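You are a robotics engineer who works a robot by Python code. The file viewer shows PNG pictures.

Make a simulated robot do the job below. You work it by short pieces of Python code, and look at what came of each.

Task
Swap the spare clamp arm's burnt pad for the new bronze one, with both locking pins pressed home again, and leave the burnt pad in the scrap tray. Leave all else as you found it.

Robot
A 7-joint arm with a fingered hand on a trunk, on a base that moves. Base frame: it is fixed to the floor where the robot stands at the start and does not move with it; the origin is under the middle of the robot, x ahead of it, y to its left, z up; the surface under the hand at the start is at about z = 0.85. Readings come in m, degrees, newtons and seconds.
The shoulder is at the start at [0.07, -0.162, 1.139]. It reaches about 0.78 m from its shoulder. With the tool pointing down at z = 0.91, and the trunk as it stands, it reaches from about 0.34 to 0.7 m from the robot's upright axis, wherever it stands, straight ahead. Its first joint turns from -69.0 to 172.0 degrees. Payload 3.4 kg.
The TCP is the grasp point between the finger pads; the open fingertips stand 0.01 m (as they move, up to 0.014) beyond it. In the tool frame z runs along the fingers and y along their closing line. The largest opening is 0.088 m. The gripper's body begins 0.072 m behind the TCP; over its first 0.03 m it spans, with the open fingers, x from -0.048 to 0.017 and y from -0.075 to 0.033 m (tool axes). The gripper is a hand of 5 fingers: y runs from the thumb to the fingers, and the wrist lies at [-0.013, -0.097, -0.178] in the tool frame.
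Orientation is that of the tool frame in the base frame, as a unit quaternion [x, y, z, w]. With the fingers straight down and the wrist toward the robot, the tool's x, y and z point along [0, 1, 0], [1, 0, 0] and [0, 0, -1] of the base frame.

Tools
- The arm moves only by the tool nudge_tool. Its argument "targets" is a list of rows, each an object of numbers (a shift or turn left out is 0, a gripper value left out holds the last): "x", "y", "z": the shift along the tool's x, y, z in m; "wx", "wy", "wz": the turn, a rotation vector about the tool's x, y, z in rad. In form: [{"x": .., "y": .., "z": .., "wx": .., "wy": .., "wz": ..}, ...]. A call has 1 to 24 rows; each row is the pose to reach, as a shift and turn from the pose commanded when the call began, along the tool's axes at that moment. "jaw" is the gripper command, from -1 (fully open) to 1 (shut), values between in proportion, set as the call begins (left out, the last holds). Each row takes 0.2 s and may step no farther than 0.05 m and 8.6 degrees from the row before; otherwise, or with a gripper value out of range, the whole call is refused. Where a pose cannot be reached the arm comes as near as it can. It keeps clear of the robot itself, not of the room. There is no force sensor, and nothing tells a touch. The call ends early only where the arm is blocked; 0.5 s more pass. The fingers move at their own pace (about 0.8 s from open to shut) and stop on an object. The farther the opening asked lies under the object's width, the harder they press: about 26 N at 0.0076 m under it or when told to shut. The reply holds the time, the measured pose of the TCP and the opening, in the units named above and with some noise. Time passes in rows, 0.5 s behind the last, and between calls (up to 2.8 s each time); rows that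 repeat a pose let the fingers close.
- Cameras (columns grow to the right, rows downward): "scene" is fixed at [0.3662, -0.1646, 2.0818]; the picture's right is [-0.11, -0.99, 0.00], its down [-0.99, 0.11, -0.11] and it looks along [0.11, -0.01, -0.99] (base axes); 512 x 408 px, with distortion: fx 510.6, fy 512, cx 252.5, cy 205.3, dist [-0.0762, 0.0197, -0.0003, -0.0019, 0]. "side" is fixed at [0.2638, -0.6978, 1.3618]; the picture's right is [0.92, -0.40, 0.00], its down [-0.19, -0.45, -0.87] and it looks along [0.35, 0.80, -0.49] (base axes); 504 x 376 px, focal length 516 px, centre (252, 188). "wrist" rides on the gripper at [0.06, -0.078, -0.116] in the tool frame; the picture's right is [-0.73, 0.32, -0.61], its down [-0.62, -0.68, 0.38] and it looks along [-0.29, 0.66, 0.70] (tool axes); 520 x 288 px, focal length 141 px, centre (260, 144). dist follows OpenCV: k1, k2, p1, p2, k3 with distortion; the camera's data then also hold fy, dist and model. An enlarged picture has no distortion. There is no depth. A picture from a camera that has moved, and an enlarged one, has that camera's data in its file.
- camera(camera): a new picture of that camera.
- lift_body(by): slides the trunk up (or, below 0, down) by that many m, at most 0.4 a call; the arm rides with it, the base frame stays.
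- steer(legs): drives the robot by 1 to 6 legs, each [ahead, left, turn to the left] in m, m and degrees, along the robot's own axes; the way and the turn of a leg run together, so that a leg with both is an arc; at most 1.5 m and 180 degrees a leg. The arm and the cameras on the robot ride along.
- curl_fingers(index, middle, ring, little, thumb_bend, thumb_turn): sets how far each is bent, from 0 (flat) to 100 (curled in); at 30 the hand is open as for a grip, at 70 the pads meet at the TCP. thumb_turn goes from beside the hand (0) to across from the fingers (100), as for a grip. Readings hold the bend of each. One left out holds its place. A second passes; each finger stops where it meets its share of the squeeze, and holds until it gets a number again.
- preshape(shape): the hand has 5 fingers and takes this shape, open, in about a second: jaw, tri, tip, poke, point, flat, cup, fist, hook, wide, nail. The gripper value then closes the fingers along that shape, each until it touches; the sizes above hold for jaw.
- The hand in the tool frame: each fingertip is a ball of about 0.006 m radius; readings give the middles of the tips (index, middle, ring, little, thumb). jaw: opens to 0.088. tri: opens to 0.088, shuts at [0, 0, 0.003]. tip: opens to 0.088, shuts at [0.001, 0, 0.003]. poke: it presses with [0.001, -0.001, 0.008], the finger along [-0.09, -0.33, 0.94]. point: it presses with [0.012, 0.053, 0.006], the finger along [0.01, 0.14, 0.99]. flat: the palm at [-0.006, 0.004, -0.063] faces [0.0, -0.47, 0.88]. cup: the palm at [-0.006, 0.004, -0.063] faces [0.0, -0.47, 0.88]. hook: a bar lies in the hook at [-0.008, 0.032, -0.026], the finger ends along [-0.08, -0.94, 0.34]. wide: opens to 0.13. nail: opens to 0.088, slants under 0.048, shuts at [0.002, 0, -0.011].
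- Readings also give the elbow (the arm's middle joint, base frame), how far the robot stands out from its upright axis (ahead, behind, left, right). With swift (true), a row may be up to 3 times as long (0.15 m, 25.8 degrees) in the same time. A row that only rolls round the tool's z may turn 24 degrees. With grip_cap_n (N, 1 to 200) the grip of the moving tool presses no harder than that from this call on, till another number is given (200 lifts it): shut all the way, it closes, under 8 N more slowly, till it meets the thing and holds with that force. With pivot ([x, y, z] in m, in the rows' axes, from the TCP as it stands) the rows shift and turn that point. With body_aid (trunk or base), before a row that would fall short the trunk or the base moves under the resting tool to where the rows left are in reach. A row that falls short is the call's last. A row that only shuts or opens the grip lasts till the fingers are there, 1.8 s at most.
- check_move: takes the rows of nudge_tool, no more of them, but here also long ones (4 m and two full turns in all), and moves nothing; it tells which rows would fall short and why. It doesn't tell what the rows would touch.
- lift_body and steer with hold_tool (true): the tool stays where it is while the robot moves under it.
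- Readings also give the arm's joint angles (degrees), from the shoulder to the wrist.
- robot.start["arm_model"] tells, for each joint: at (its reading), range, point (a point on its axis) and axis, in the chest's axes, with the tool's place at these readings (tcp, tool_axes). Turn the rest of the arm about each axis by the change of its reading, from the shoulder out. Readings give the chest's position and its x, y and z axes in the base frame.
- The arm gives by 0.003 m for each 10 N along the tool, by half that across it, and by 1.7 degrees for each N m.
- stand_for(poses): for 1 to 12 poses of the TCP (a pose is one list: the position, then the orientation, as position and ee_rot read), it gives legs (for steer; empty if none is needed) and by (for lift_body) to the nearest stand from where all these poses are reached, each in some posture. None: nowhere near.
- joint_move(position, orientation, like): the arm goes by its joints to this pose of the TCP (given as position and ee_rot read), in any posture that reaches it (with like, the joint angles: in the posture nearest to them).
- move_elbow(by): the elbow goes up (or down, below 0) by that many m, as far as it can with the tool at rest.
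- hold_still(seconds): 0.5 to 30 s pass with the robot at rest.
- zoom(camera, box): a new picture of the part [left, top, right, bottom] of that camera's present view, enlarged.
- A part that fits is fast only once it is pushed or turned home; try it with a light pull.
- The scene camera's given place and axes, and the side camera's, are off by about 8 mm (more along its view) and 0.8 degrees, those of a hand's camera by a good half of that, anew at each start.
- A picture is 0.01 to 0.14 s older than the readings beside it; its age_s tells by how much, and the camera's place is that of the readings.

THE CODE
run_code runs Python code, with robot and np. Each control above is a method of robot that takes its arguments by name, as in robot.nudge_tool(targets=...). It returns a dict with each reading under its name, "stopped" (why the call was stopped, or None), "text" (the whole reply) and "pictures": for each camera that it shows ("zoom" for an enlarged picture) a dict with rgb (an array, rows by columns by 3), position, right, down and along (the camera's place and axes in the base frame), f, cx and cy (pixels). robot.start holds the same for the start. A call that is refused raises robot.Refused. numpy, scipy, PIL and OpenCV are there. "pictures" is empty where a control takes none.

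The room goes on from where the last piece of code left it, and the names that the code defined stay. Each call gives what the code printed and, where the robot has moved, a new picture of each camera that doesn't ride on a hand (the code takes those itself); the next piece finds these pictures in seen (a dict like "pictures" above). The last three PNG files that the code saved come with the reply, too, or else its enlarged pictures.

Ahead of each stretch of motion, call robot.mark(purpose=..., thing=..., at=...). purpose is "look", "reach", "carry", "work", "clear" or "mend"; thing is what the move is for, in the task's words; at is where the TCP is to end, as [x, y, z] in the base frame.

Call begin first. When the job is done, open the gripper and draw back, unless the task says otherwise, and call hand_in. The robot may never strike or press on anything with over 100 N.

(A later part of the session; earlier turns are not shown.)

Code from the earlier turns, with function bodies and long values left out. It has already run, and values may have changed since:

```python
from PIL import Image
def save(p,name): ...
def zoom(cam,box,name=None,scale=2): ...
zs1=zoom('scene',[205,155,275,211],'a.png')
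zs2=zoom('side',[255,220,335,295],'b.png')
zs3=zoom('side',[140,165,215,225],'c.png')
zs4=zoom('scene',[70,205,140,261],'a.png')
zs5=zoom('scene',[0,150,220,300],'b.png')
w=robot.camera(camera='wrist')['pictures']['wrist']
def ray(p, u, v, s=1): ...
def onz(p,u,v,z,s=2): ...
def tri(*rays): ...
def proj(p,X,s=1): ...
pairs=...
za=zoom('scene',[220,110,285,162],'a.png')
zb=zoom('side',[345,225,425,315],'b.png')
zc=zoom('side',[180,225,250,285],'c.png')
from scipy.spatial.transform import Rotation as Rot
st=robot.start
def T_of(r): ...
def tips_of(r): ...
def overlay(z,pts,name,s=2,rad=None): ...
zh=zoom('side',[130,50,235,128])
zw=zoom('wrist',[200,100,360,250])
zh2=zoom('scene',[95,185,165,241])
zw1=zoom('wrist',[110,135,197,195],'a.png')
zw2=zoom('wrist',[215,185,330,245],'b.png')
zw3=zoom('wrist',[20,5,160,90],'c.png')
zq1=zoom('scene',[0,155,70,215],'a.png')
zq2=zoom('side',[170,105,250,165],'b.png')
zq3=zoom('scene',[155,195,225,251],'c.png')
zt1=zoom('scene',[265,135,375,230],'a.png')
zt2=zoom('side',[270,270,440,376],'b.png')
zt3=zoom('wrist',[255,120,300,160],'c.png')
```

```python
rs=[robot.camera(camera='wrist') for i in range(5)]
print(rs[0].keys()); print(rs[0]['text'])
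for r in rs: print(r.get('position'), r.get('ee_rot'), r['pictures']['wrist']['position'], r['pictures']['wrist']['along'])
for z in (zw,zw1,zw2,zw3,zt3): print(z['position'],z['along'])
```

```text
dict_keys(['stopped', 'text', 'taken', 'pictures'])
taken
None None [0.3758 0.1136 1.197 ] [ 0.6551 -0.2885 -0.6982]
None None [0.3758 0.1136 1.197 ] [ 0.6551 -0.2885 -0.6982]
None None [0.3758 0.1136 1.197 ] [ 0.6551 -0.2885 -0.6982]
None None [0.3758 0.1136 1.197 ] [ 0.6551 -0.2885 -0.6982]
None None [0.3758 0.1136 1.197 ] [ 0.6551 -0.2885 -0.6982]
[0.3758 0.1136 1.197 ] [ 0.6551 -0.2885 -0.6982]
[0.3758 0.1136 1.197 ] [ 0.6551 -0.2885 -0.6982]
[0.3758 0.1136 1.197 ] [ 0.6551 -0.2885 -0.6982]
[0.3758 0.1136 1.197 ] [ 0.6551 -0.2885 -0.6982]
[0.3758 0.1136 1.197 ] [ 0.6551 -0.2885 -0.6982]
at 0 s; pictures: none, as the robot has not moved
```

```python
from scipy.optimize import least_squares
for z in (zs1,zs4,zs5,za,zh2,zq1,zq3,zt1): z['cam']='scene'
for z in (zs2,zs3,zb,zc,zh,zq2,zt2): z['cam']='side'
for z in (zw,zw1,zw2,zw3,zt3): z['cam']='wrist'
_zoom=zoom
def zoom(cam,box,name=None,scale=2):
    z=robot.zoom(camera=cam,box=[int(b) for b in box])['pictures']['zoom']; z['cam']=cam
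    if name:
        im=Image.fromarray(z['rgb']); im=im.resize((im.width*scale,im.height*scale),Image.LANCZOS); im.save(name)
    return z
CI={'scene':0,'side':1,'wrist':2}
corr=np.zeros((3,6))
def cpose(z,c=None):
    c=corr if c is None else c
    k=c[CI[z['cam']]]
    R=np.array([z['right'],z['down'],z['along']]).T
    U,_,Vt=np.linalg.svd(R); R=U@Vt
    return np.array(z['position'])+R@k[:3], R@Rot.from_rotvec(k[3:]).as_matrix()
def proj(z,X,s=2,c=None):
    o,R=cpose(z,c); r=R.T@(np.array(X)-o)
    return np.array([(z['cx']+z['f']*r[0]/r[2])*s,(z['cy']+z['f']*r[1]/r[2])*s])-0.5
def ray(z,u,v,s=2):
    o,R=cpose(z); d=R@np.array([((u+.5)/s-z['cx'])/z['f'],((v+.5)/s-z['cy'])/z['f'],1]); return o,d/np.linalg.norm(d)
OBS={ # name: list of (pic,u,v)
'pinL':[(zs1,396,419),(zs2,415,127)],
'pinR':[(zs1,630,402),(zs2,523,261),(zw2,843,224)],
'hNL':[(zs1,292,521),(zs2,290,228)],'hNR':[(zs1,747,492),(zs2,495,505),(zw2,803,294)],
'hFR':[(zs1,733,284),(zs2,711,450)],'hFL':[(zs1,280,312),(zs2,493,182)],
'holeF':[(zs4,517,342),(zs3,585,352),(zw1,590,213)],'holeN':[(zs4,522,560),(zs3,358,391),(zw1,434,349)],
'bushL':[(za,304,319),(zb,374,118)],'bushR':[(za,762,292),(zb,595,333)],
'nutL':[(za,112,637),(zb,58,46)],'nutR':[(za,453,618),(zb,199,196)],
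'scrNR':[(zt1,132,321),(zt2,409,413)],
'wNL':[(zq3,292,508),(zc,337,248),(zw2,48,214)],'wFL':[(zq3,284,347),(zc,524,207),(zw2,99,121)],
'wFR':[(zq3,693,321),(zc,683,488)],'wNR':[(zq3,703,482),(zc,486,534)],
'tN':[(zq1,382,648),(zq2,310,565),(zw3,611,445)],'tF':[(zq1,374,214),(zq2,709,502),(zw3,853,374)],
'tN2':[(zq2,176,371),(zw3,236,158)],
}
# fingertips (pic,u,v,X,sigma_m)
tp=tips_of(st)
KN=[(zh,165,627,tp[4],.001),(zh,797,578,tp[2],.001),(zh,806,512,tp[3],.0012),(zh2,735,262,tp[3],.0012)]
# wrist: tool-frame points
mount_p=np.array([0.06,-0.078,-0.116])
Rw=np.array([w['right'],w['down'],w['along']]).T
p0,R0=T_of(st); mount_R=R0.T@Rw
def tool_from_wrist(z):
    Rw=np.array([z['right'],z['down'],z['along']]).T; R=Rw@mount_R.T
    return np.array(z['position'])-R@mount_p,R
pw,Rw0=tool_from_wrist(zt3)
ft=np.array(st['fingertips'])
KN+=[(zt3,378,262,pw+Rw0@ft[0],.001),(zt3,485,366,pw+Rw0@ft[1],.001),(zt3,616,441,pw+Rw0@ft[2],.001),(zw2,203,362,pw+Rw0@ft[4],.0015)]
EQZ=[['wNL','wFL','wFR','wNR'],['hNL','hNR','hFR','hFL'],['pinL','pinR'],['bushL','bushR'],['nutL','nutR'],['tN','tF','tN2'],['holeF','holeN']]
PTS={}
def bundle(verbose=True):
    global corr,PTS
    names=list(OBS)
    X0=np.array([tri(*[ray(z,u,v) for z,u,v in OBS[n]])[0] for n in names])
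    def res(x,lab=False):
        c=x[:18].reshape(3,6); X=x[18:].reshape(-1,3); r=[];L=[]
        for i,n in enumerate(names):
            for z,u,v in OBS[n]:
                dep=(X[i]-z['position'])@z['along']; k=dep/(2*z['f'])
                sig=np.hypot(1.5*k,0.0002 if z['cam']!='wrist' else 0.0005)
                e=(proj(z,X[i],2,c)-[u,v])*k; r+=list(e/sig); L.append((n,z['cam'],e*1000))
        for z,u,v,Xk,sg in KN:
            dep=(Xk-z['position'])@z['along']; k=dep/(2*z['f'])
            e=(proj(z,Xk,2,c)-[u,v])*k; r+=list(e/sg); L.append(('tip',z['cam'],e*1000))
        for g in EQZ:
            zz=np.array([X[names.index(n),2] for n in g]); r+=list((zz-zz.mean())/0.0002)
        for i,(sp,sr) in enumerate([(.006,.009),(.006,.009),(.003,.005)]):
            r+=list(c[i,:3]/np.array([sp,sp,sp*1.5]))+list(c[i,3:]/sr)
        return L if lab else np.array(r)
    s=least_squares(res,np.r_[corr.ravel(),X0.ravel()],x_scale=0.001,loss='soft_l1',f_scale=2)
    corr=s.x[:18].reshape(3,6); PTS=dict(zip(names,s.x[18:].reshape(-1,3)))
    cov=np.linalg.inv(s.jac.T@s.jac); sd=np.sqrt(np.diag(cov))[18:].reshape(-1,3)
    print(corr, s.cost)
    if verbose:
        for n,q in zip(names,sd): print(n,PTS[n],q*1000)
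        for l in res(s.x,True):
            if np.linalg.norm(l[2])>0.6: print(l)
bundle()
```

```text
[[ 0.0034 -0.0031  0.0019  0.004   0.0107 -0.01  ]
 [-0.003   0.003  -0.0102  0.0043 -0.0044 -0.0029]
 [-0.0002 -0.0001  0.0037 -0.0033 -0.0006  0.0024]] 9.112633519263499
pinL [ 0.5456 -0.1532  0.949 ] [1.0887 1.376  1.2607]
pinR [ 0.5446 -0.189   0.949 ] [1.16   1.5369 1.2618]
hNL [ 0.535  -0.1351  0.9228] [1.0486 1.3185 1.3568]
hNR [ 0.5328 -0.2063  0.9229] [1.213  1.6442 1.3657]
hFR [ 0.5658 -0.2073  0.9229] [1.3054 1.6765 1.3704]
hFL [ 0.5681 -0.1363  0.9229] [1.1488 1.3484 1.3592]
holeF [0.4801 0.159  0.8673] [0.9426 1.1304 1.5667]
holeN [0.4442 0.1606 0.8673] [0.9374 1.1568 1.5672]
bushL [ 0.6731 -0.1811  0.9211] [1.6375 1.6902 1.5472]
bushR [ 0.6708 -0.2489  0.9211] [1.7647 2.011  1.5557]
nutL [ 0.6262 -0.1485  0.929 ] [1.3714 1.4618 1.4198]
nutR [ 0.6244 -0.1984  0.9289] [1.4624 1.6873 1.4257]
scrNR [ 0.5765 -0.2606  0.865 ] [1.5712 2.066  1.8279]
wNL [ 0.4621 -0.0048  0.8548] [0.8824 0.9675 1.5712]
wFL [ 0.4886 -0.0057  0.8548] [0.9001 0.9626 1.572 ]
wFR [ 0.4865 -0.073   0.8547] [0.9859 1.1302 1.5783]
wNR [ 0.4598 -0.0723  0.8547] [0.9732 1.1326 1.5781]
tN [0.5612 0.3489 0.8653] [1.5296 2.1389 1.9461]
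tF [0.639  0.3465 0.8653] [1.7821 2.1612 1.9564]
tN2 [0.5645 0.4472 0.8653] [1.868  2.9369 1.977 ]
('hNR', 'wrist', array([-0.2621,  0.668 ]))
('wFL', 'wrist', array([ 0.0676, -0.6264]))
('tip', 'side', array([-0.7181,  0.068 ]))
('tip', 'side', array([-0.6057,  1.1875]))
('tip', 'side', array([0.7919, 0.4383]))
('tip', 'wrist', array([ 0.3002, -0.5599]))
('tip', 'wrist', array([ 0.8218, -0.605 ]))
at 0 s; pictures: none, as the robot has not moved
```

```python
def onplane(z,u,v,P0,n,s=2):
    o,d=ray(z,u,v,s); n=np.array(n,float); return o+d*((np.array(P0)-o)@n)/(d@n)
def onz(z,u,v,h,s=2): return onplane(z,u,v,[0,0,h],[0,0,1],s)
def clampframe():
    global CO,CR,yawC
    ey=(PTS['hNL']-PTS['hNR']+PTS['hFL']-PTS['hFR']); yawC=np.arctan2(-ey[0],ey[1])
    CR=Rot.from_euler('z',yawC).as_matrix(); CO=(PTS['hNL']+PTS['hNR'])/2
clampframe(); print(CO,np.degrees(yawC))
def toC(X): return CR.T@(np.array(X)-CO)*1000
def frC(v): return CO+CR@np.array(v)/1000
for n in ['pinL','pinR','hNL','hNR','hFR','hFL','nutL','nutR','bushL']: print(n,toC(PTS[n]))
for uv in [(495,505),(493,563),(490,636),(487,690)]: print('head edge',toC(onplane(zs2,*uv,PTS['hNR'],CR[:,1])))
for k in ['pad near-right top','pad near-left top','pad far right']:
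    a,b=pairs[k]; x,e=tri(ray(zs1,*a),ray(zs2,*b)); print(k,toC(x),e)
for uv in [(335,547),(335,660),(456,513),(456,625),(463,535),(463,600)]: print('pad side',toC(onplane(zs2,*uv,frC([0,-27.7,0]),CR[:,1])))
for uv in [(345,530),(352,660),(697,511),(703,640),(530,660)]: print('pad top',toC(onz(zs1,*uv,CO[2]-0.006)))
# pin profile
n=CR[:,1]
o,d=ray(zs2,523,261); nh=np.array([d[0],d[1],0])
for uv in [(454,270),(591,272),(455,292),(590,296),(466,335),(574,337),(463,410),(571,412)]: print('pin',toC(onplane(zs2,*uv,PTS['pinR'],nh)))
# new pad
for nm,a,b in [('body SW top',(341,474),(545,481)),('body SE top',(693,409),(756,266)),('body NE',(660,356),(683,214)),('body NW',(313,420),(455,427)),('tongue NW',(288,377),(340,364)),('tongue NE',(628,314),(591,156))]:
    print(nm,tri(ray(zs3,*a),ray(zw1,*b)))
for uv in [(463,287),(469,622),(441,300),(447,612),(590,279)]: print(onz(zs4,*uv,PTS['holeF'][2]))
for uv in [(352,592),(703,530)]: print('bottom',onz(zs3,*uv,0.85))
for uv in [(372,105),(770,225),(605,765),(205,640)]: print('tray',onz(zt1,*uv,0.88))
print(tri(ray(zt1,358,125),ray(zt2,770,488)),tri(ray(zt1,209,612),ray(zt2,105,490)))
```

```text
[ 0.5339 -0.1707  0.9229] -1.8324873130661317
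pinL [11.1522 17.9006 26.1256]
pinR [ 11.3437 -17.95    26.1531]
hNL [-0.0287 35.603  -0.0264]
hNR [  0.0287 -35.603    0.0264]
hFR [ 33.0982 -35.5541   0.0717]
hFL [33.1556 35.5426 -0.0082]
nutL [91.5595 25.1792  6.093 ]
nutR [ 91.3608 -24.783    6.0753]
bushL [139.4498  -5.8606  -1.7641]
head edge [ -0.1112 -35.603    0.0398]
head edge [  0.0251 -35.603  -10.0128]
head edge [  0.1242 -35.603  -22.8412]
head edge [  0.0764 -35.603  -32.4382]
pad near-right top [-21.2206 -27.6815  -7.1273] [0.0007774689822722085, 0.0007774689822722167]
pad near-left top [-21.1071  27.1865  -7.2349] [0.0005319371424054114, 0.0005319371424054513]
pad far right [ -1.7917 -27.7192  -6.5526] [0.00025591016188316376, 0.000255910161883194]
pad side [-20.3826 -27.7     -7.2384]
pad side [-19.8396 -27.7    -27.2312]
pad side [ -2.0638 -27.7     -6.528 ]
pad side [ -1.2703 -27.7    -26.4857]
pad side [ -0.8243 -27.7    -10.7136]
pad side [ -0.355 -27.7   -22.302]
pad top [-1.1145 27.6454 -6.    ]
pad top [-21.7382  27.7879  -6.    ]
pad top [ -1.6266 -27.7962  -6.    ]
pad top [-22.0986 -27.4005  -6.    ]
pad top [-23.5218  -0.0868  -6.    ]
pin [  2.9543 -13.628   23.9757]
pin [ 19.7205 -22.2656  25.0575]
pin [  3.1957 -13.7524  20.2765]
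pin [ 19.7721 -22.2922  21.0149]
pin [  4.7884 -14.5729  13.0907]
pin [ 18.1056 -21.4336  13.9053]
pin [  4.8393 -14.5991   0.1515]
pin [ 18.2708 -21.5187   1.0052]
body SW top (array([0.4337, 0.1298, 0.8715]), [5.502417370765732e-06, 5.502417370617157e-06])
body SE top (array([0.4881, 0.1276, 0.8717]), [2.3519064079669085e-05, 2.3519064079701448e-05])
body NE (array([0.4886, 0.1456, 0.8717]), [0.00026379885575917466, 0.0002637988557589013])
body NW (array([0.4341, 0.1479, 0.8712]), [6.583249741913431e-05, 6.583249741917873e-05])
tongue NW (array([0.435 , 0.1701, 0.8668]), [0.00037972462397745457, 0.0003797246239771952])
tongue NE (array([0.4896, 0.167 , 0.868 ]), [0.0002307251446859359, 0.00023072514468577964])
[0.49   0.1672 0.8673]
[0.4349 0.1698 0.8673]
[0.4883 0.171  0.8673]
[0.4369 0.1733 0.8673]
[0.4894 0.1464 0.8673]
bottom [0.4339 0.131  0.85  ]
bottom [0.4885 0.1278 0.85  ]
tray [ 0.6284 -0.3324  0.88  ]
tray [ 0.584  -0.4392  0.88  ]
tray [ 0.4387 -0.3762  0.88  ]
tray [ 0.4835 -0.2703  0.88  ]
(array([ 0.623 , -0.3278,  0.8843]), [0.0009175721286626873, 0.0009175721286628336]) (array([ 0.4911, -0.272 ,  0.8839]), [0.0004020146842048197, 0.00040201468420490656])
at 0 s; pictures: none, as the robot has not moved
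```

```python
am=st['arm_model']; Q0=np.array(am['at']); RNG=np.array(am['range'])
AP=np.array(am['point']); AA=np.array(am['axis']); AA/=np.linalg.norm(AA,axis=1)[:,None]
def fk(q,chest=None,allpts=False):
    cp,cR=chest if chest is not None else CH
    R=np.eye(3); t=np.zeros(3); pts=[]
    for i in range(7):
        pts.append(cp+cR@(R@AP[i]+t))
        Ri=Rot.from_rotvec(AA[i]*np.radians(q[i]-Q0[i])).as_matrix()
        t=R@(AP[i]-Ri@AP[i])+t; R=R@Ri
    p=cp+cR@(R@np.array(am['tcp'])+t); Rt=cR@R@np.array(am['tool_axes']).T
    return (p,Rt,np.array(pts)) if allpts else (p,Rt)
CH=(np.array(st['chest position']),np.array(st['chest axes']).T)
def ik(p,R,q0,chest=None,wreg=0.002):
    def f(q):
        pp,RR=fk(q,chest)
        return np.r_[(pp-p)*1000,Rot.from_matrix(R.T@RR).as_rotvec()*300,(q-q0)*wreg]
    q0=np.clip(q0,RNG[:,0]+.01,RNG[:,1]-.01)
    s=least_squares(f,q0,bounds=(RNG[:,0],RNG[:,1])); return s.x,np.linalg.norm(s.fun[:6])
RD=np.array([[0,1,0],[1,0,0],[0,0,-1.]]).T
def Rdown(yaw,pitch=0,roll=0):
    # yaw about base z from default; pitch about tool x; roll about tool y (deg)
    return Rot.from_euler('z',yaw,degrees=True).as_matrix()@RD@Rot.from_euler('XY',[pitch,roll],degrees=True).as_matrix()
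def pose7(p,R): return [float(v) for v in np.r_[p,Rot.from_matrix(R).as_quat()]]
print(fk(Q0,allpts=True)[2])
cands={'pinL':([.5456,-.153,.938],Rdown(-2)),'pinR':([.5446,-.189,.938],Rdown(-2)),'pad':([.522,-.17,.906],Rdown(-92)),'pad+':([.522,-.17,.906],Rdown(88)),'tray':([.53,-.355,.87],Rdown(-92)),'new':([.461,.138,.862],Rdown(-2.5)),'new180':([.461,.138,.862],Rdown(177.5))}
rng=np.random.default_rng(0)
for k,(p,R) in cands.items():
    q,e=ik(np.array(p),R,Q0); print(k,q.round(0),round(e,2))
    print('   ',robot.stand_for(poses=[pose7(p,R)])['text'])
print(robot.stand_for(poses=[pose7(*cands[k]) for k in ('pinL','pinR','pad','tray','new')])['text'])
```

```text
[[ 0.0706 -0.0954  1.1385]
 [ 0.0706 -0.1619  1.1385]
 [ 0.1462 -0.1867  1.186 ]
 [ 0.3318 -0.2177  1.2963]
 [ 0.3566 -0.1331  1.2929]
 [ 0.3563  0.0408  1.2571]
 [ 0.3894  0.0407  1.2131]]
pinL [ 107.   45. -118.  109.   58.  -59.   79.] 0.0
    legs: []
by: 0.0
pinR [ 108.   51. -119.  109.   59.  -56.   73.] 0.0
    legs: []
by: 0.0
pad [ 114.   13. -142.   87.  102.  -81.  151.] 0.0
    legs: []
by: 0.0
pad+ [ 74.  48. -75.  79. 112. -72. -63.] 0.0
    legs: [[0.075, 0.0, 0.0]]
by: 0.0
tray [ 105.   41. -135.   82.   78.  -81.  134.] 0.0
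    legs: [[0.075, 0.0, 0.0]]
by: 0.0
new [  96.   -6. -116.   96.   56.  -76.  116.] 0.0
    legs: []
by: 0.0
new180 [  98.  -19. -140.   47.  164.  -81. -136.] 34.87
    legs: [[0.15, 0.075, 0.0]]
by: 0.0
legs: []
by: 0.0
at 0 s; pictures: scene, side
```

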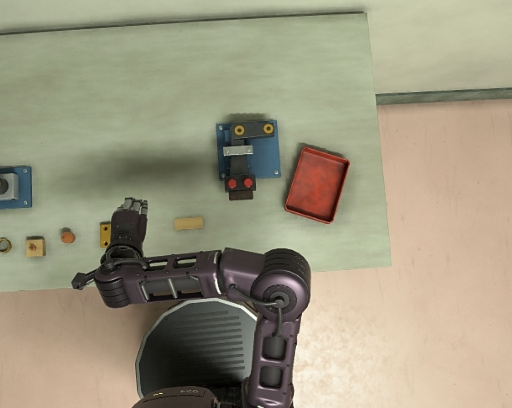

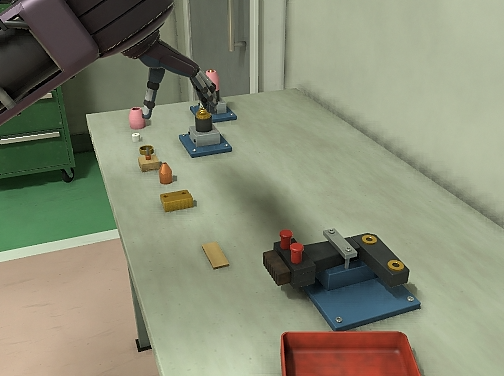

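```python
def best_margin(p,R,chest,q0):
    def f(q):
        pp,RR=fk(q,chest)
        m=np.minimum(q-RNG[:,0],RNG[:,1]-q)
        return np.r_[(pp-p)*1000,Rot.from_matrix(R.T@RR).as_rotvec()*300,0.3*np.exp(-m/10)]
    s=least_squares(f,np.clip(q0,RNG[:,0]+.1,RNG[:,1]-.1),bounds=(RNG[:,0],RNG[:,1]),max_nfev=200); q=s.x
    return q,np.linalg.norm(s.fun[:6]),np.minimum(q-RNG[:,0],RNG[:,1]-q).min()
test={'pinL':([.5456,-.153,.938],Rdown(-2)),'pad':([.522,-.17,.906],Rdown(-92)),'padback':([.48,-.17,.94],Rdown(-92)),'tray':([.53,-.355,.87],Rdown(-60)),'new':([.461,.138,.862],Rdown(-2.5))}
for dz in (0,0.08,0.15,0.22):
    ch=(CH[0]+[0,0,dz],CH[1]); print('dz',dz)
    for k,(p,R) in test.items():
        q,e,m=best_margin(np.array(p),R,ch,Q0); print('  ',k,q.round(0),round(e,1),round(m),fk(q,ch,True)[2][3])
```

```text
dz 0
   pinL [ 109.   45. -120.  109.   59.  -57.   80.] 0.0 24 [ 0.3    -0.361   1.2019]
   pad [ 115.   12. -144.   87.  103.  -79.  151.] 0.0 2 [ 0.358  -0.211   1.2447]
   padback [ 123.   14. -145.  100.  106.  -79.  156.] 0.0 2 [ 0.3365 -0.2226  1.2864]
   tray [ 106.   52. -133.   96.   59.  -70.  115.] 0.0 11 [ 0.2735 -0.3935  1.1767]
   new [ 104.  -10. -125.   96.   62.  -66.  122.] 0.0 13 [ 0.3655 -0.083   1.1939]
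dz 0.08
   pinL [  94.   44. -117.  106.   45.  -55.   85.] 0.0 26 [ 0.3109 -0.3581  1.2239]
   pad [ 102.   12. -142.   81.   95.  -77.  155.] 0.0 4 [ 0.3743 -0.2103  1.2595]
   padback [ 110.   15. -143.   97.   96.  -77.  163.] 0.0 4 [ 0.3626 -0.2249  1.3025]
   tray [  91.   50. -127.   88.   51.  -66.  119.] 0.0 15 [ 0.2876 -0.3832  1.2035]
   new [  89.  -11. -127.   88.   50.  -68.  122.] 0.0 12 [ 0.3696 -0.0825  1.1945]
dz 0.15
   pinL [  82.   42. -113.   99.   36.  -52.   87.] 0.0 29 [ 0.3133 -0.3493  1.2412]
   pad [  90.   11. -140.   72.   89.  -76.  155.] 0.0 5 [ 0.3774 -0.2034  1.2669]
   padback [  98.   15. -142.   90.   89.  -76.  165.] 0.0 5 [ 0.3741 -0.2224  1.3106]
   tray [  77.   46. -121.   78.   45.  -61.  121.] 0.0 20 [ 0.2948 -0.3657  1.2216]
   new [  74.  -10. -124.   77.   39.  -68.  117.] 0.0 13 [ 0.3545 -0.0866  1.1886]
dz 0.22
   pinL [  69.   39. -108.   89.   27.  -48.   87.] 0.0 33 [ 0.3076 -0.334   1.2559]
   pad [  77.    8. -137.   57.   83.  -74.  152.] 0.0 7 [ 0.3668 -0.1874  1.2694]
   padback [  86.   13. -139.   80.   82.  -75.  165.] 0.0 6 [ 0.3733 -0.2152  1.3157]
   tray [  63.   39. -114.   62.   41.  -54.  120.] 0.0 27 [ 0.2947 -0.3364  1.2336]
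   new [  53.   -8. -110.   60.   21.  -65.  103.] 0.0 15 [ 0.3071 -0.091   1.1705]
at 0 s; pictures: none, as the robot has not moved
```

```python
for dy,dz in ((0,0),(0,0.1),(0.12,0),(0.12,0.1),(0.2,0.05)):
  ch=(CH[0]+[0,dy,dz],CH[1]); print('dy,dz',dy,dz)
  for roll in (-15,0,15,30):
    out=[]
    for k,p,yaw in (('pad',[.522,-.17,.906],-92),('new',[.461,.138,.862],-2.5)):
        R=Rdown(yaw,0,roll); q,e,m=best_margin(np.array(p),R,ch,Q0); out.append((k,q.round(0),round(e,1),round(m)))
    print('  ',roll,Rdown(-92,0,roll)[:,2].round(2),out)
```

```text
dy,dz 0 0
   -15 [-0.26  0.01 -0.97] [('pad', array([ 113.,   11., -147.,   79.,  113.,  -81.,  135.]), np.float64(27.2), 0), ('new', array([ 104.,  -19., -126.,   85.,   74.,  -75.,  108.]), np.float64(0.0), 4)]
   0 [ 0.  0. -1.] [('pad', array([ 115.,   12., -144.,   87.,  103.,  -79.,  151.]), np.float64(0.0), 2), ('new', array([ 104.,  -10., -125.,   96.,   62.,  -66.,  122.]), np.float64(0.0), 13)]
   15 [ 0.26 -0.01 -0.97] [('pad', array([ 113.,   19., -138.,  100.,   85.,  -81.,  172.]), np.float64(1.3), 0), ('new', array([ 100.,   -1., -123.,  104.,   46.,  -61.,  135.]), np.float64(0.0), 20)]
   30 [ 0.5  -0.02 -0.87] [('pad', array([ 111.,   25., -134.,  100.,   73.,  -81.,  172.]), np.float64(58.3), 0), ('new', array([  91.,   10., -118.,  110.,   28.,  -59.,  141.]), np.float64(0.0), 22)]
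dy,dz 0 0.1
   -15 [-0.26  0.01 -0.97] [('pad', array([  96.,    6., -147.,   63.,  110.,  -81.,  133.]), np.float64(5.0), 0), ('new', array([  84.,  -20., -129.,   73.,   59.,  -76.,  107.]), np.float64(0.0), 3)]
   0 [ 0.  0. -1.] [('pad', array([  99.,   12., -142.,   79.,   93.,  -77.,  155.]), np.float64(0.0), 4), ('new', array([  85.,  -10., -126.,   85.,   47.,  -68.,  121.]), np.float64(0.0), 13)]
   15 [ 0.26 -0.01 -0.97] [('pad', array([  95.,   19., -133.,   89.,   73.,  -81.,  172.]), np.float64(12.3), 0), ('new', array([  81.,   -0., -123.,   93.,   31.,  -62.,  131.]), np.float64(0.0), 19)]
   30 [ 0.5  -0.02 -0.87] [('pad', array([  88.,   27., -124.,   90.,   55.,  -81.,  172.]), np.float64(65.0), 0), ('new', array([  69.,   11., -112.,   97.,   13.,  -56.,  132.]), np.float64(0.0), 25)]
dy,dz 0.12 0
   -15 [-0.26  0.01 -0.97] [('pad', array([ 112.,   27., -147.,   77.,  101.,  -81.,  125.]), np.float64(25.5), 0), ('new', array([ 111.,   -4., -135.,  109.,   64.,  -68.,  118.]), np.float64(0.0), 12)]
   0 [ 0.  0. -1.] [('pad', array([ 115.,   31., -144.,   89.,   90.,  -80.,  142.]), np.float64(0.0), 1), ('new', array([ 107.,    9., -131.,  116.,   50.,  -65.,  126.]), np.float64(0.0), 16)]
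   15 [ 0.26 -0.01 -0.97] [('pad', array([ 116.,   37., -143.,  103.,   73.,  -78.,  162.]), np.float64(0.0), 3), ('new', array([  99.,   23., -125.,  120.,   35.,  -61.,  129.]), np.float64(0.0), 20)]
   30 [ 0.5  -0.02 -0.87] [('pad', array([ 111.,   46., -136.,  110.,   55.,  -81.,  172.]), np.float64(18.7), 0), ('new', array([  86.,   35., -114.,  122.,   22.,  -54.,  128.]), np.float64(0.0), 22)]
dy,dz 0.12 0.1
   -15 [-0.26  0.01 -0.97] [('pad', array([  95.,   22., -144.,   64.,   98.,  -80.,  125.]), np.float64(0.0), 1), ('new', array([  92.,   -4., -137.,   98.,   51.,  -72.,  119.]), np.float64(0.0), 9)]
   0 [ 0.  0. -1.] [('pad', array([  98.,   30., -140.,   82.,   81.,  -76.,  147.]), np.float64(0.0), 5), ('new', array([  88.,    9., -131.,  105.,   36.,  -67.,  125.]), np.float64(0.0), 14)]
   15 [ 0.26 -0.01 -0.97] [('pad', array([  97.,   37., -137.,   94.,   62.,  -76.,  167.]), np.float64(0.0), 5), ('new', array([  79.,   23., -121.,  109.,   21.,  -61.,  126.]), np.float64(0.0), 20)]
   30 [ 0.5  -0.02 -0.87] [('pad', array([  85.,   48., -120.,  100.,   39.,  -81.,  172.]), np.float64(21.7), 0), ('new', array([  63.,   35., -104.,  109.,    9.,  -50.,  121.]), np.float64(0.0), 31)]
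dy,dz 0.2 0.05
   -15 [-0.26  0.01 -0.97] [('pad', array([ 102.,   32., -145.,   65.,   95.,  -81.,  115.]), np.float64(0.0), 0), ('new', array([ 101.,   12., -138.,  114.,   47.,  -72.,  118.]), np.float64(0.0), 9)]
   0 [ 0.  0. -1.] [('pad', array([ 105.,   42., -140.,   82.,   78.,  -77.,  135.]), np.float64(0.0), 4), ('new', array([  95.,   27., -130.,  119.,   34.,  -67.,  118.]), np.float64(0.0), 14)]
   15 [ 0.26 -0.01 -0.97] [('pad', array([ 105.,   49., -138.,   95.,   61.,  -75.,  153.]), np.float64(0.0), 6), ('new', array([  84.,   41., -118.,  121.,   24.,  -58.,  115.]), np.float64(0.0), 23)]
   30 [ 0.5  -0.02 -0.87] [('pad', array([  98.,   58., -129.,  105.,   40.,  -78.,  167.]), np.float64(0.0), 3), ('new', array([  68.,   51., -102.,  119.,   18.,  -44.,  111.]), np.float64(0.0), 25)]
at 0 s; pictures: none, as the robot has not moved
```

```python
from scipy.spatial.transform import Slerp
CMD=[np.array([0.4535,0.0531,1.080]),RD.copy()]
LOG=[]
def rows_for(poses):
    p0,R0=CMD; out=[]
    for p,R in poses:
        d=R0.T@(np.array(p)-p0); wv=Rot.from_matrix(R0.T@R).as_rotvec()
        out.append(dict(zip(('x','y','z','wx','wy','wz'),[round(float(v),5) for v in np.r_[d,wv]])))
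    return out
def line(p1,R1=None,step=0.04,ang=7.5,frm=None,ease=False):
    p0,R0=frm or CMD; R1=R0 if R1 is None else R1; p1=np.array(p1,float)
    rv=Rot.from_matrix(R0.T@R1).as_rotvec()
    n=max(1,int(np.ceil(max(np.linalg.norm(p1-p0)/step,np.degrees(np.linalg.norm(rv))/ang)*(1.5 if ease else 1)-1e-6)))
    out=[]
    for i in range(1,n+1):
        s=i/n
        if ease: s=s*s*(3-2*s)
        out.append((p0+(p1-p0)*s,R0@Rot.from_rotvec(rv*s).as_matrix()))
    return out
def curve(ctrl,R1=None,step=0.042,ang=8.0,frm=None,rot=(0,1),n=None):
    # Bezier through control points with eased timing
    from math import comb
    p0,R0=frm or CMD; R1=R0 if R1 is None else R1
    P=np.array([p0]+[np.array(c,float) for c in ctrl]); m=len(P)-1
    t=np.linspace(0,1,400); B=sum(comb(m,k)*((1-t)**(m-k)*t**k)[:,None]*P[k] for k in range(m+1))
    L=np.r_[0,np.cumsum(np.linalg.norm(np.diff(B,axis=0),axis=1))]; L/=max(L[-1],1e-9)
    rv=Rot.from_matrix(R0.T@R1).as_rotvec()
    for N in range(n or 2,60):
        u=np.arange(N+1)/N; s=0.35*u+0.65*u*u*(3-2*u)
        pts=np.array([np.interp(s,L,B[:,k]) for k in range(3)]).T
        a=np.clip((s-rot[0])/(rot[1]-rot[0]),0,1)
        if np.linalg.norm(np.diff(pts,axis=0),axis=1).max()<=step and np.degrees(np.linalg.norm(rv))*np.diff(a).max()<=ang: break
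    return [(pts[i],R0@Rot.from_rotvec(rv*a[i]).as_matrix()) for i in range(1,N+1)]
def show(r):
    p,R=T_of(r)
    print('t',r['t'],'stop',r['stopped'],'pos',p,'err mm',((p-CMD[0])*1000).round(1),'rot err',np.degrees(Rot.from_matrix(R@CMD[1].T).as_rotvec()).round(2),'open',r['opening'],'q',r['joint angles'],'chest z',r['chest position'][2])
def go(poses,**kw):
    global last
    r=robot.nudge_tool(targets=rows_for(poses),**kw); last=r
    CMD[0],CMD[1]=np.array(poses[-1][0],float),poses[-1][1].copy(); LOG.append((CMD[0].copy(),CMD[1].copy(),r))
    show(r)
    if r['stopped']: print(r['text'])
    return r
def jawv(o): return float(np.clip(1-2*o/0.088,-1,1))
seq=[([.5456,-.153,.99],Rdown(-2)),([.5456,-.153,.939],Rdown(-2)),([.5446,-.189,.99],Rdown(-2)),([.5446,-.189,.939],Rdown(-2)),([.5446,-.189,.99],Rdown(-2)),([.52,-.17,.99],Rdown(-92)),([.522,-.17,.908],Rdown(-92)),([.48,-.17,.908],Rdown(-92)),([.48,-.25,.95],Rdown(-80)),([.53,-.355,.93],Rdown(-60)),([.53,-.355,.87],Rdown(-60)),([.5,-.355,.96],Rdown(-60)),([.461,.138,.96],Rdown(-2.5)),([.461,.138,.863],Rdown(-2.5)),([.461,.138,.92],Rdown(-2.5)),([.48,-.17,.908],Rdown(-92)),([.522,-.17,.908],Rdown(-92))]
print(robot.check_move(targets=rows_for(seq))['text'])
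```

```text
every row is in reach
fingertips at the last pose, as now bent (base frame): [[0.524, -0.218, 0.905], [0.51, -0.219, 0.904], [0.496, -0.218, 0.907], [0.483, -0.216, 0.923], [0.523, -0.119, 0.906]]
at 0 s; pictures: scene, side
```

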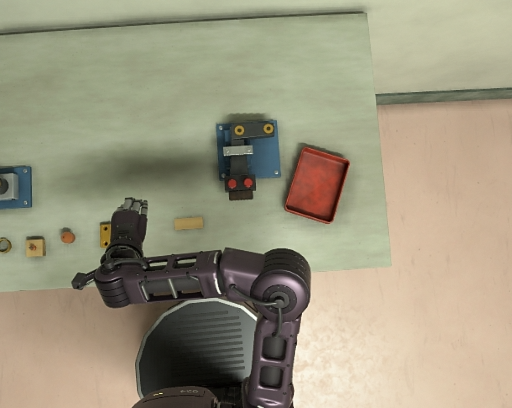

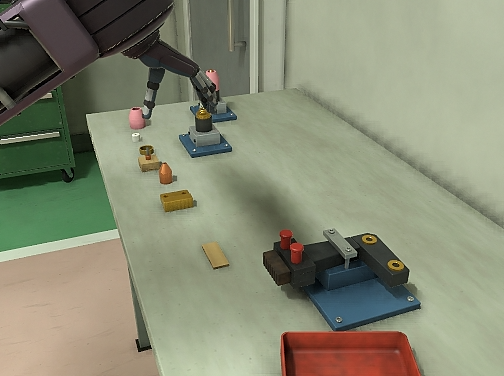

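```python
pinL=PTS['pinL'].copy(); yc=np.degrees(yawC)
Rp=Rdown(yc)
tgt=np.array([pinL[0],pinL[1]+0.001,0.939])
robot.mark(purpose='reach',thing='left locking pin',at=[float(v) for v in tgt])
r=robot.preshape(shape='tri'); show(r); print(r['fingertips'],r['bend'])
hover=tgt+[0,0,0.036]
r=go(curve([[0.52,-0.10,1.06],hover+[0,0,0.04],hover],Rp),jaw=jawv(0.042))
print(r['fingertips'],r['bend'],r['pictures'].keys())
za1=zoom('side',[240,170,345,290]); overlay(za1,list(tips_of(r))+[PTS['pinL'],PTS['pinR']],'a.png',2,0.006)
za2=zoom('wrist',[190,110,350,230]); overlay(za2,list(tips_of(r))+[PTS['pinL'],PTS['pinR']],'b.png',2,0.006)
print(tool_from_wrist(za2)[0])
```

```text
t 0.9 stop None pos [0.4534 0.0532 1.0778] err mm [-0.1  0.1 -2.2] rot err [ 0.32  0.16 -0.16] open 0.0862 q [122.1, 15.6, -100.5, 111.6, 81.2, -80.8, 97.3] chest z 1.1385
[[0.0069, 0.0492, 0.0019], [-0.0067, 0.0498, 0.0036], [-0.0205, -0.0053, -0.042], [-0.0308, -0.0079, -0.0468], [0.0001, -0.0508, 0.0007]] [31.0, 30.0, 92.0, 92.0, 30.0, 97.0]
t 3.4 stop None pos [ 0.5449 -0.1512  0.9723] err mm [-0.7  1.  -2.7] rot err [0.08 0.08 0.21] open 0.041 q [113.8, 44.7, -119.7, 109.5, 64.6, -58.8, 76.2] chest z 1.139
[[0.0065, 0.0259, 0.0029], [-0.0068, 0.0272, 0.0034], [-0.0219, -0.006, -0.0449], [-0.0306, -0.0072, -0.0515], [-0.0001, -0.0272, 0.0024]] [51.0, 51.0, 95.0, 96.0, 50.0, 100.0] dict_keys([])
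[ 0.5453 -0.1522  0.9738]
at 3 s; pictures: scene, side, a.png, b.png
```

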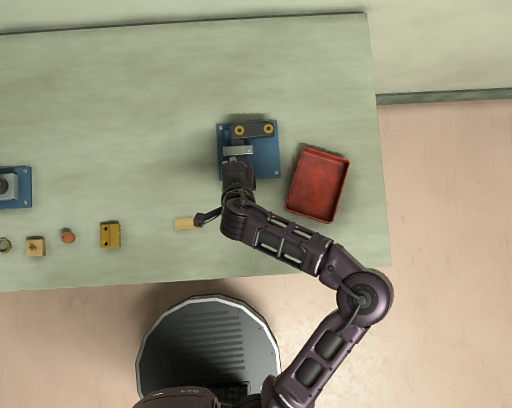

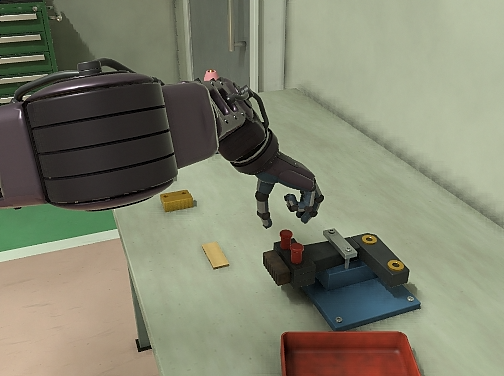

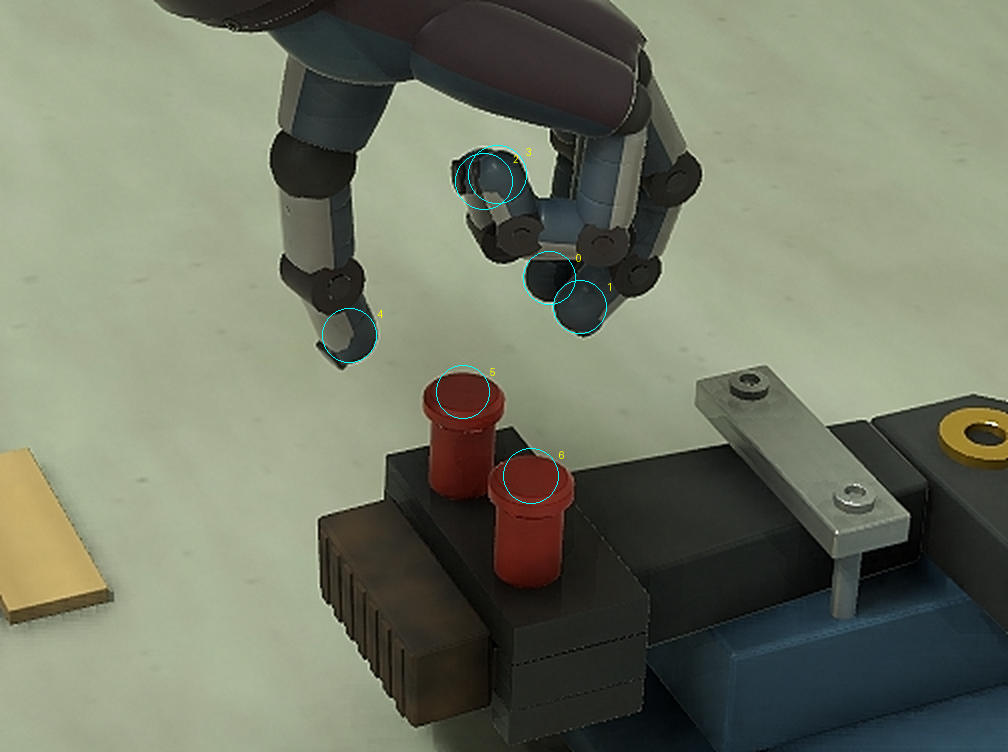

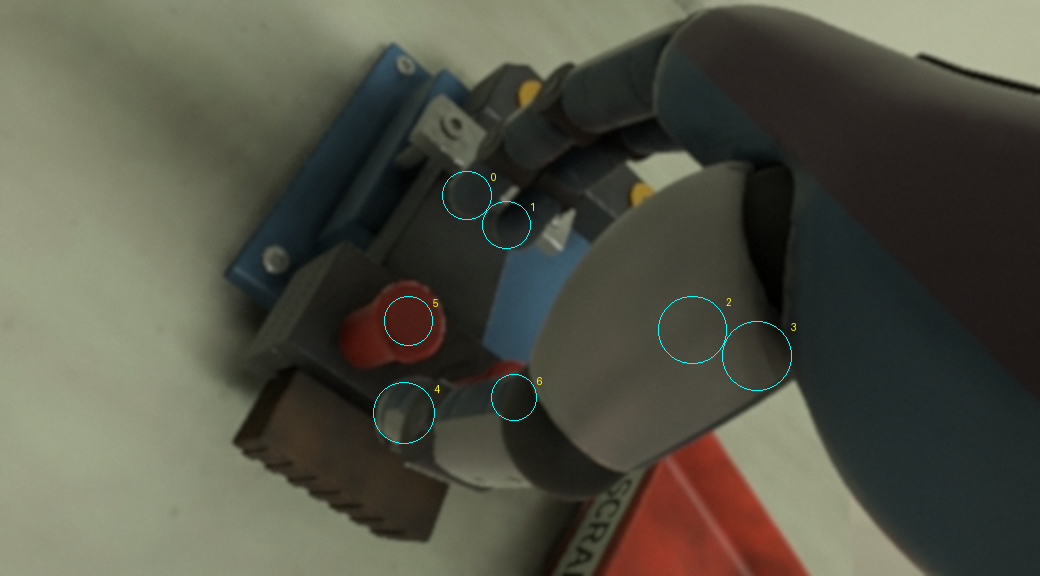

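```python
zb1=zoom('wrist',[212,160,300,208],'a.png')
zb2=zoom('side',[250,185,334,248],'b.png')
zb3=zoom('scene',[85,212,135,258],'c.png')
for n in ('pinL','hNL','hFL','nutL'): print(n,proj(zb1,PTS[n]),proj(zb2,PTS[n]))
print([proj(zb2,X) for X in tips_of(last)])
print([proj(zb1,X) for X in tips_of(last)])
print(tool_from_wrist(zb1)[0])
```

```text
pinL [411.1232 204.0502] [432.7566 568.8521]
hNL [ 98.8037 256.2501] [285.2147 688.2477]
hFL [246.2209   8.8007] [526.8214 633.931 ]
nutL [ 518.4897 -284.0503] [978.849  543.4841]
[array([597.0609, 350.81  ]), array([655.4528, 406.7493]), array([472.6514, 167.1107]), array([498.342 , 154.1675]), array([216.2464, 460.4428])]
[array([ 555.6421, -104.6604]), array([653.1058, -32.4294]), array([1110.7161,  226.0605]), array([1269.1555,  289.8374]), array([400.3442, 431.369 ])]
[ 0.5453 -0.1522  0.9738]
at 3 s; pictures: a.png, b.png, c.png
```

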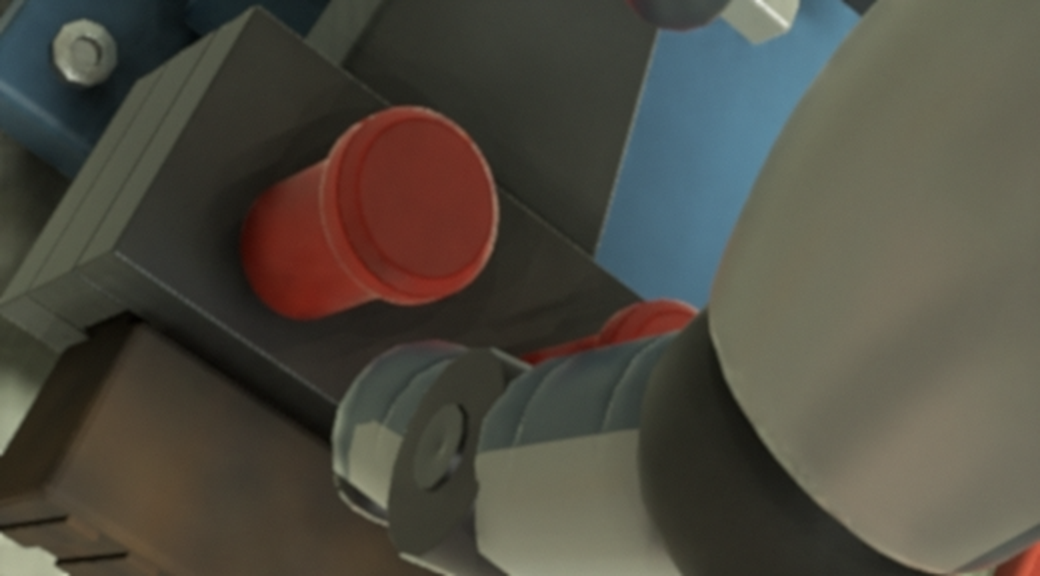

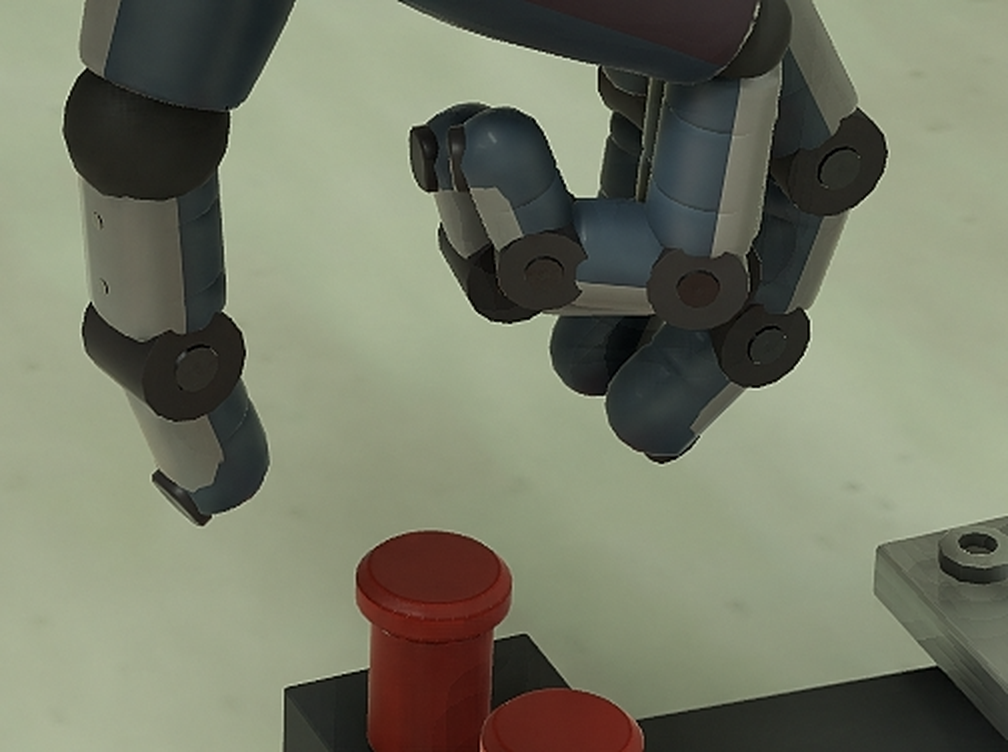

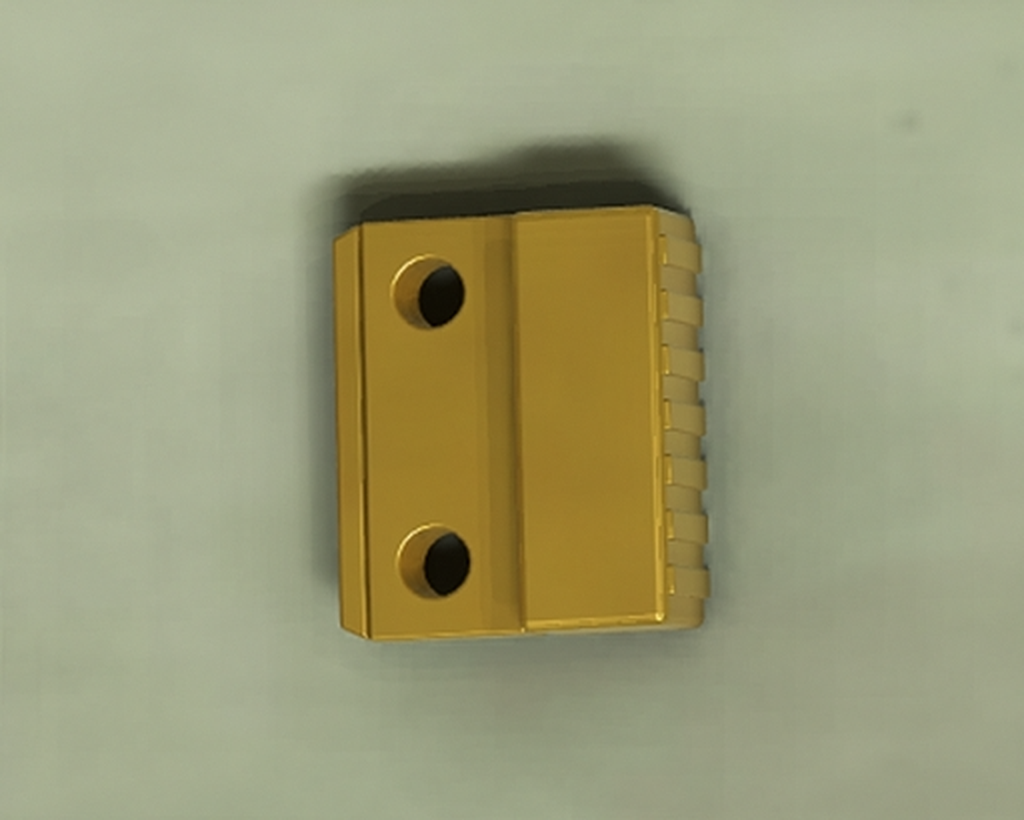

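```python
def rebase(z,r):
    # wrist picture: place from the TCP reading
    p,R=T_of(r); z['pos_given']=z.get('pos_given',np.array(z['position'])); Rt=np.array([z['right'],z['down'],z['along']]).T@mount_R.T
    z['position']=p+Rt@mount_p
print(tool_from_wrist(zt3)[0]-T_of(st)[0], tool_from_wrist(zb1)[0]-T_of(last)[0])
for z in (zw,zw1,zw2,zw3,zt3): rebase(z,st)
rebase(zb1,last); rebase(za2,last)
KN=KN[:4]
pw,Rw0=tool_from_wrist(zt3)
KN+=[(zt3,378,262,pw+Rw0@ft[0],.001),(zt3,485,366,pw+Rw0@ft[1],.001),(zt3,616,441,pw+Rw0@ft[2],.001),(zw2,203,362,pw+Rw0@ft[4],.0015)]
tp=tips_of(last)
KN+=[(zb2,655,404,tp[1],.0007),(zb2,598,347,tp[0],.0007),(zb2,219,461,tp[4],.0007),(zb2,505,157,tp[3],.001)]
OBS['pinL'].append((zb1,427,194)); OBS['hNL'].append((zb1,117,252)); OBS['hFL'].append((zb1,259,6))
OBS['nutL'].append((za2,453,123))
OBS['holeF'].append((zb3,428,291)); OBS['holeN'].append((zb3,433,561))
bundle(); clampframe(); print(CO,np.degrees(yawC))
```

```text
[0.0001 0.0006 0.0027] [ 0.0004 -0.001   0.0015]
[[ 0.0023 -0.0045  0.0032  0.0029  0.0113 -0.0123]
 [-0.0014  0.0023 -0.0093  0.0032 -0.0066 -0.0028]
 [-0.0007  0.0006  0.0017  0.0018  0.0023  0.0017]] 9.558725950313145
pinL [ 0.5457 -0.1527  0.9486] [0.4645 0.5284 0.5614]
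pinR [ 0.5447 -0.1886  0.9486] [0.4864 0.5601 0.5691]
hNL [ 0.535  -0.1348  0.9224] [0.4708 0.553  0.5824]
hNR [ 0.5329 -0.2058  0.9225] [0.5084 0.5895 0.5892]
hFR [ 0.5659 -0.2068  0.9225] [0.5361 0.6023 0.5944]
hFL [ 0.5681 -0.1358  0.9224] [0.5004 0.5576 0.5823]
holeF [0.4794 0.1589 0.8669] [0.8822 0.9698 0.8288]
holeN [0.4435 0.1605 0.867 ] [0.8918 0.9717 0.8305]
bushL [ 0.6731 -0.1803  0.9205] [0.657  0.6845 0.7798]
bushR [ 0.6709 -0.2481  0.9205] [0.697  0.7157 0.7829]
nutL [ 0.6262 -0.1478  0.9283] [0.5677 0.6019 0.6635]
nutR [ 0.6245 -0.1978  0.9283] [0.5856 0.627  0.6723]
scrNR [ 0.5767 -0.26    0.8646] [0.7224 0.8117 1.0084]
wNL [ 0.4617 -0.0047  0.8544] [0.6717 0.7485 0.6709]
wFL [ 0.4883 -0.0055  0.8544] [0.672  0.7463 0.6701]
wFR [ 0.4862 -0.0728  0.8544] [0.6146 0.6938 0.6776]
wNR [ 0.4597 -0.0721  0.8544] [0.616  0.6982 0.679 ]
tN [0.56   0.3489 0.8647] [1.2436 1.5996 1.329 ]
tF [0.6378 0.3467 0.8647] [1.3073 1.6359 1.3413]
tN2 [0.5631 0.4469 0.8646] [1.4975 2.2037 1.3715]
('tip', 'side', array([-0.6599, -0.2596]))
('tip', 'side', array([-0.4443,  0.7866]))
('tip', 'side', array([0.9116, 0.0425]))
('tip', 'wrist', array([ 0.6097, -0.3488]))
('tip', 'wrist', array([-0.3748,  0.4913]))
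('tip', 'wrist', array([ 0.3939, -1.2833]))
('tip', 'side', array([-0.6937, -0.4109]))
[ 0.5339 -0.1703  0.9225] -1.7155425609030777
at 3 s; pictures: none, as the robot has not moved
```

```python
CMD[0]=np.array([0.5450,-0.1514,0.9725])
tgt=np.array([PTS['pinL'][0],PTS['pinL'][1],0.9390])
r=go(line(tgt,step=0.018,ease=True))
r=go([tuple(CMD)],jaw=1)
print(r['fingertips'],r['bend'])
zc1=zoom('side',[245,200,335,295],'a.png')
zc2=zoom('wrist',[212,140,320,208],'b.png')
```

```text
t 5.0 stop None pos [ 0.5473 -0.153   0.9404] err mm [ 1.6 -0.3  1.4] rot err [ 0.16  0.16 -0.27] open 0.041 q [109.2, 44.4, -120.2, 109.2, 59.2, -57.4, 79.6] chest z 1.139
t 7.5 stop None pos [ 0.5465 -0.1516  0.9406] err mm [0.8 1.1 1.6] rot err [ 0.16 -0.   -0.11] open 0.0068 q [109.2, 44.4, -120.1, 109.4, 58.9, -57.5, 79.9] chest z 1.1376
[[0.0073, 0.0051, 0.0023], [-0.008, 0.0098, 0.0036], [-0.0208, -0.0062, -0.0523], [-0.0314, -0.0063, -0.0563], [0.0002, -0.0088, 0.0007]] [71.0, 66.0, 99.0, 100.0, 64.0, 100.0]
at 8 s; pictures: scene, side, a.png, b.png
```

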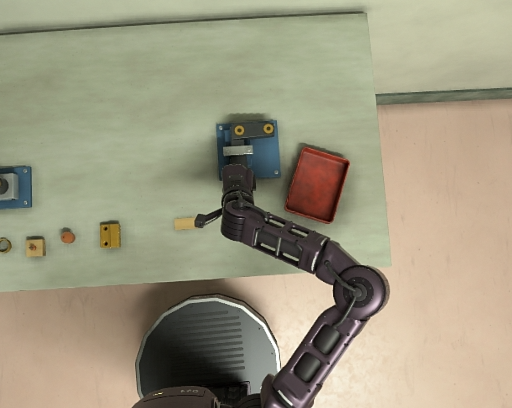

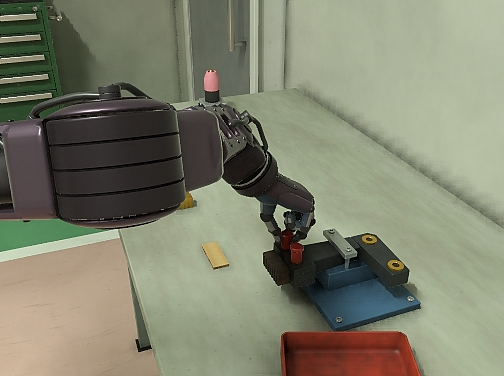

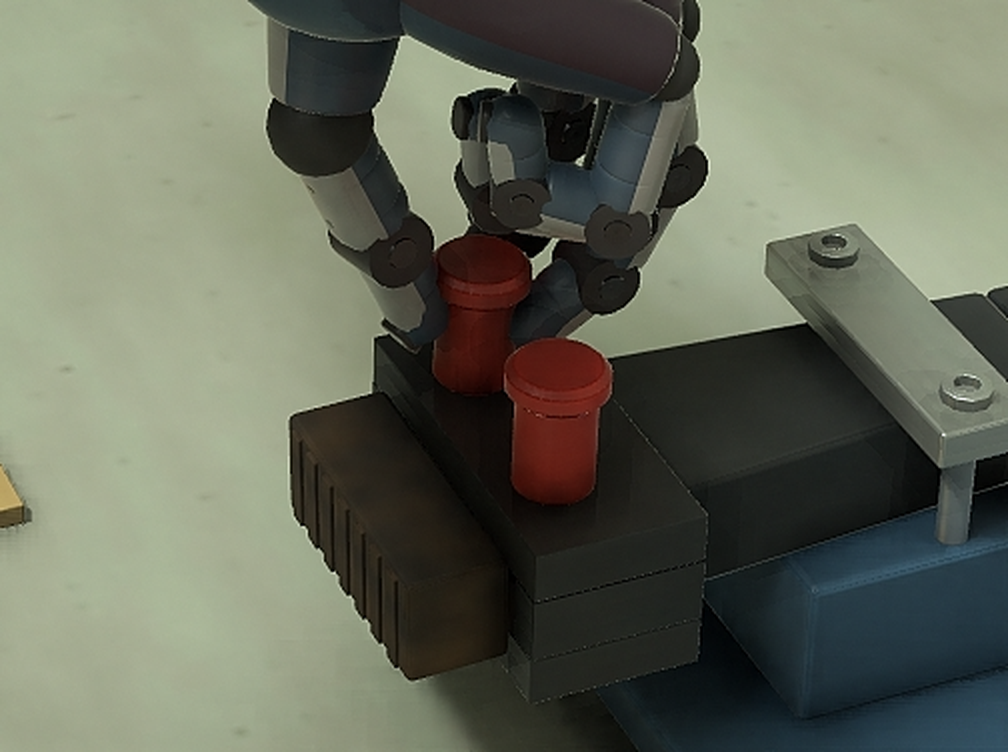

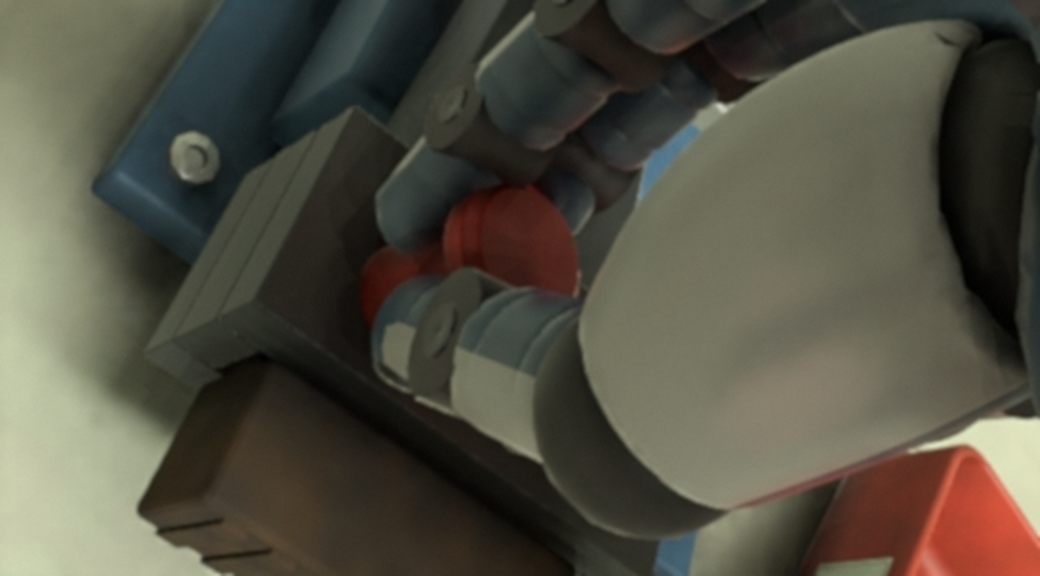

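```python
g0=CMD[0].copy()
robot.mark(purpose='work',thing='left locking pin',at=[float(v) for v in g0+[0,0,0.014]])
r=go(line(g0+[0,0,0.014],step=0.005))
print(r['fingertips'],r['bend'])
zc1=zoom('side',[245,200,335,295],'a.png')
zc2=zoom('wrist',[212,140,320,208],'b.png')
```

```text
t 8.6 stop None pos [ 0.5466 -0.1516  0.9486] err mm [ 0.9  1.1 -4.4] rot err [ 0.25  0.4  -0.11] open 0.0064 q [110.3, 44.8, -119.5, 109.8, 60.6, -58.4, 78.8] chest z 1.138
[[0.0063, 0.0046, 0.0027], [-0.0092, 0.0097, 0.0033], [-0.021, -0.005, -0.0548], [-0.0309, -0.0041, -0.0596], [0.0002, -0.0088, 0.0007]] [70.0, 66.0, 100.0, 100.0, 64.0, 100.0]
at 9 s; pictures: scene, side, a.png, b.png
```

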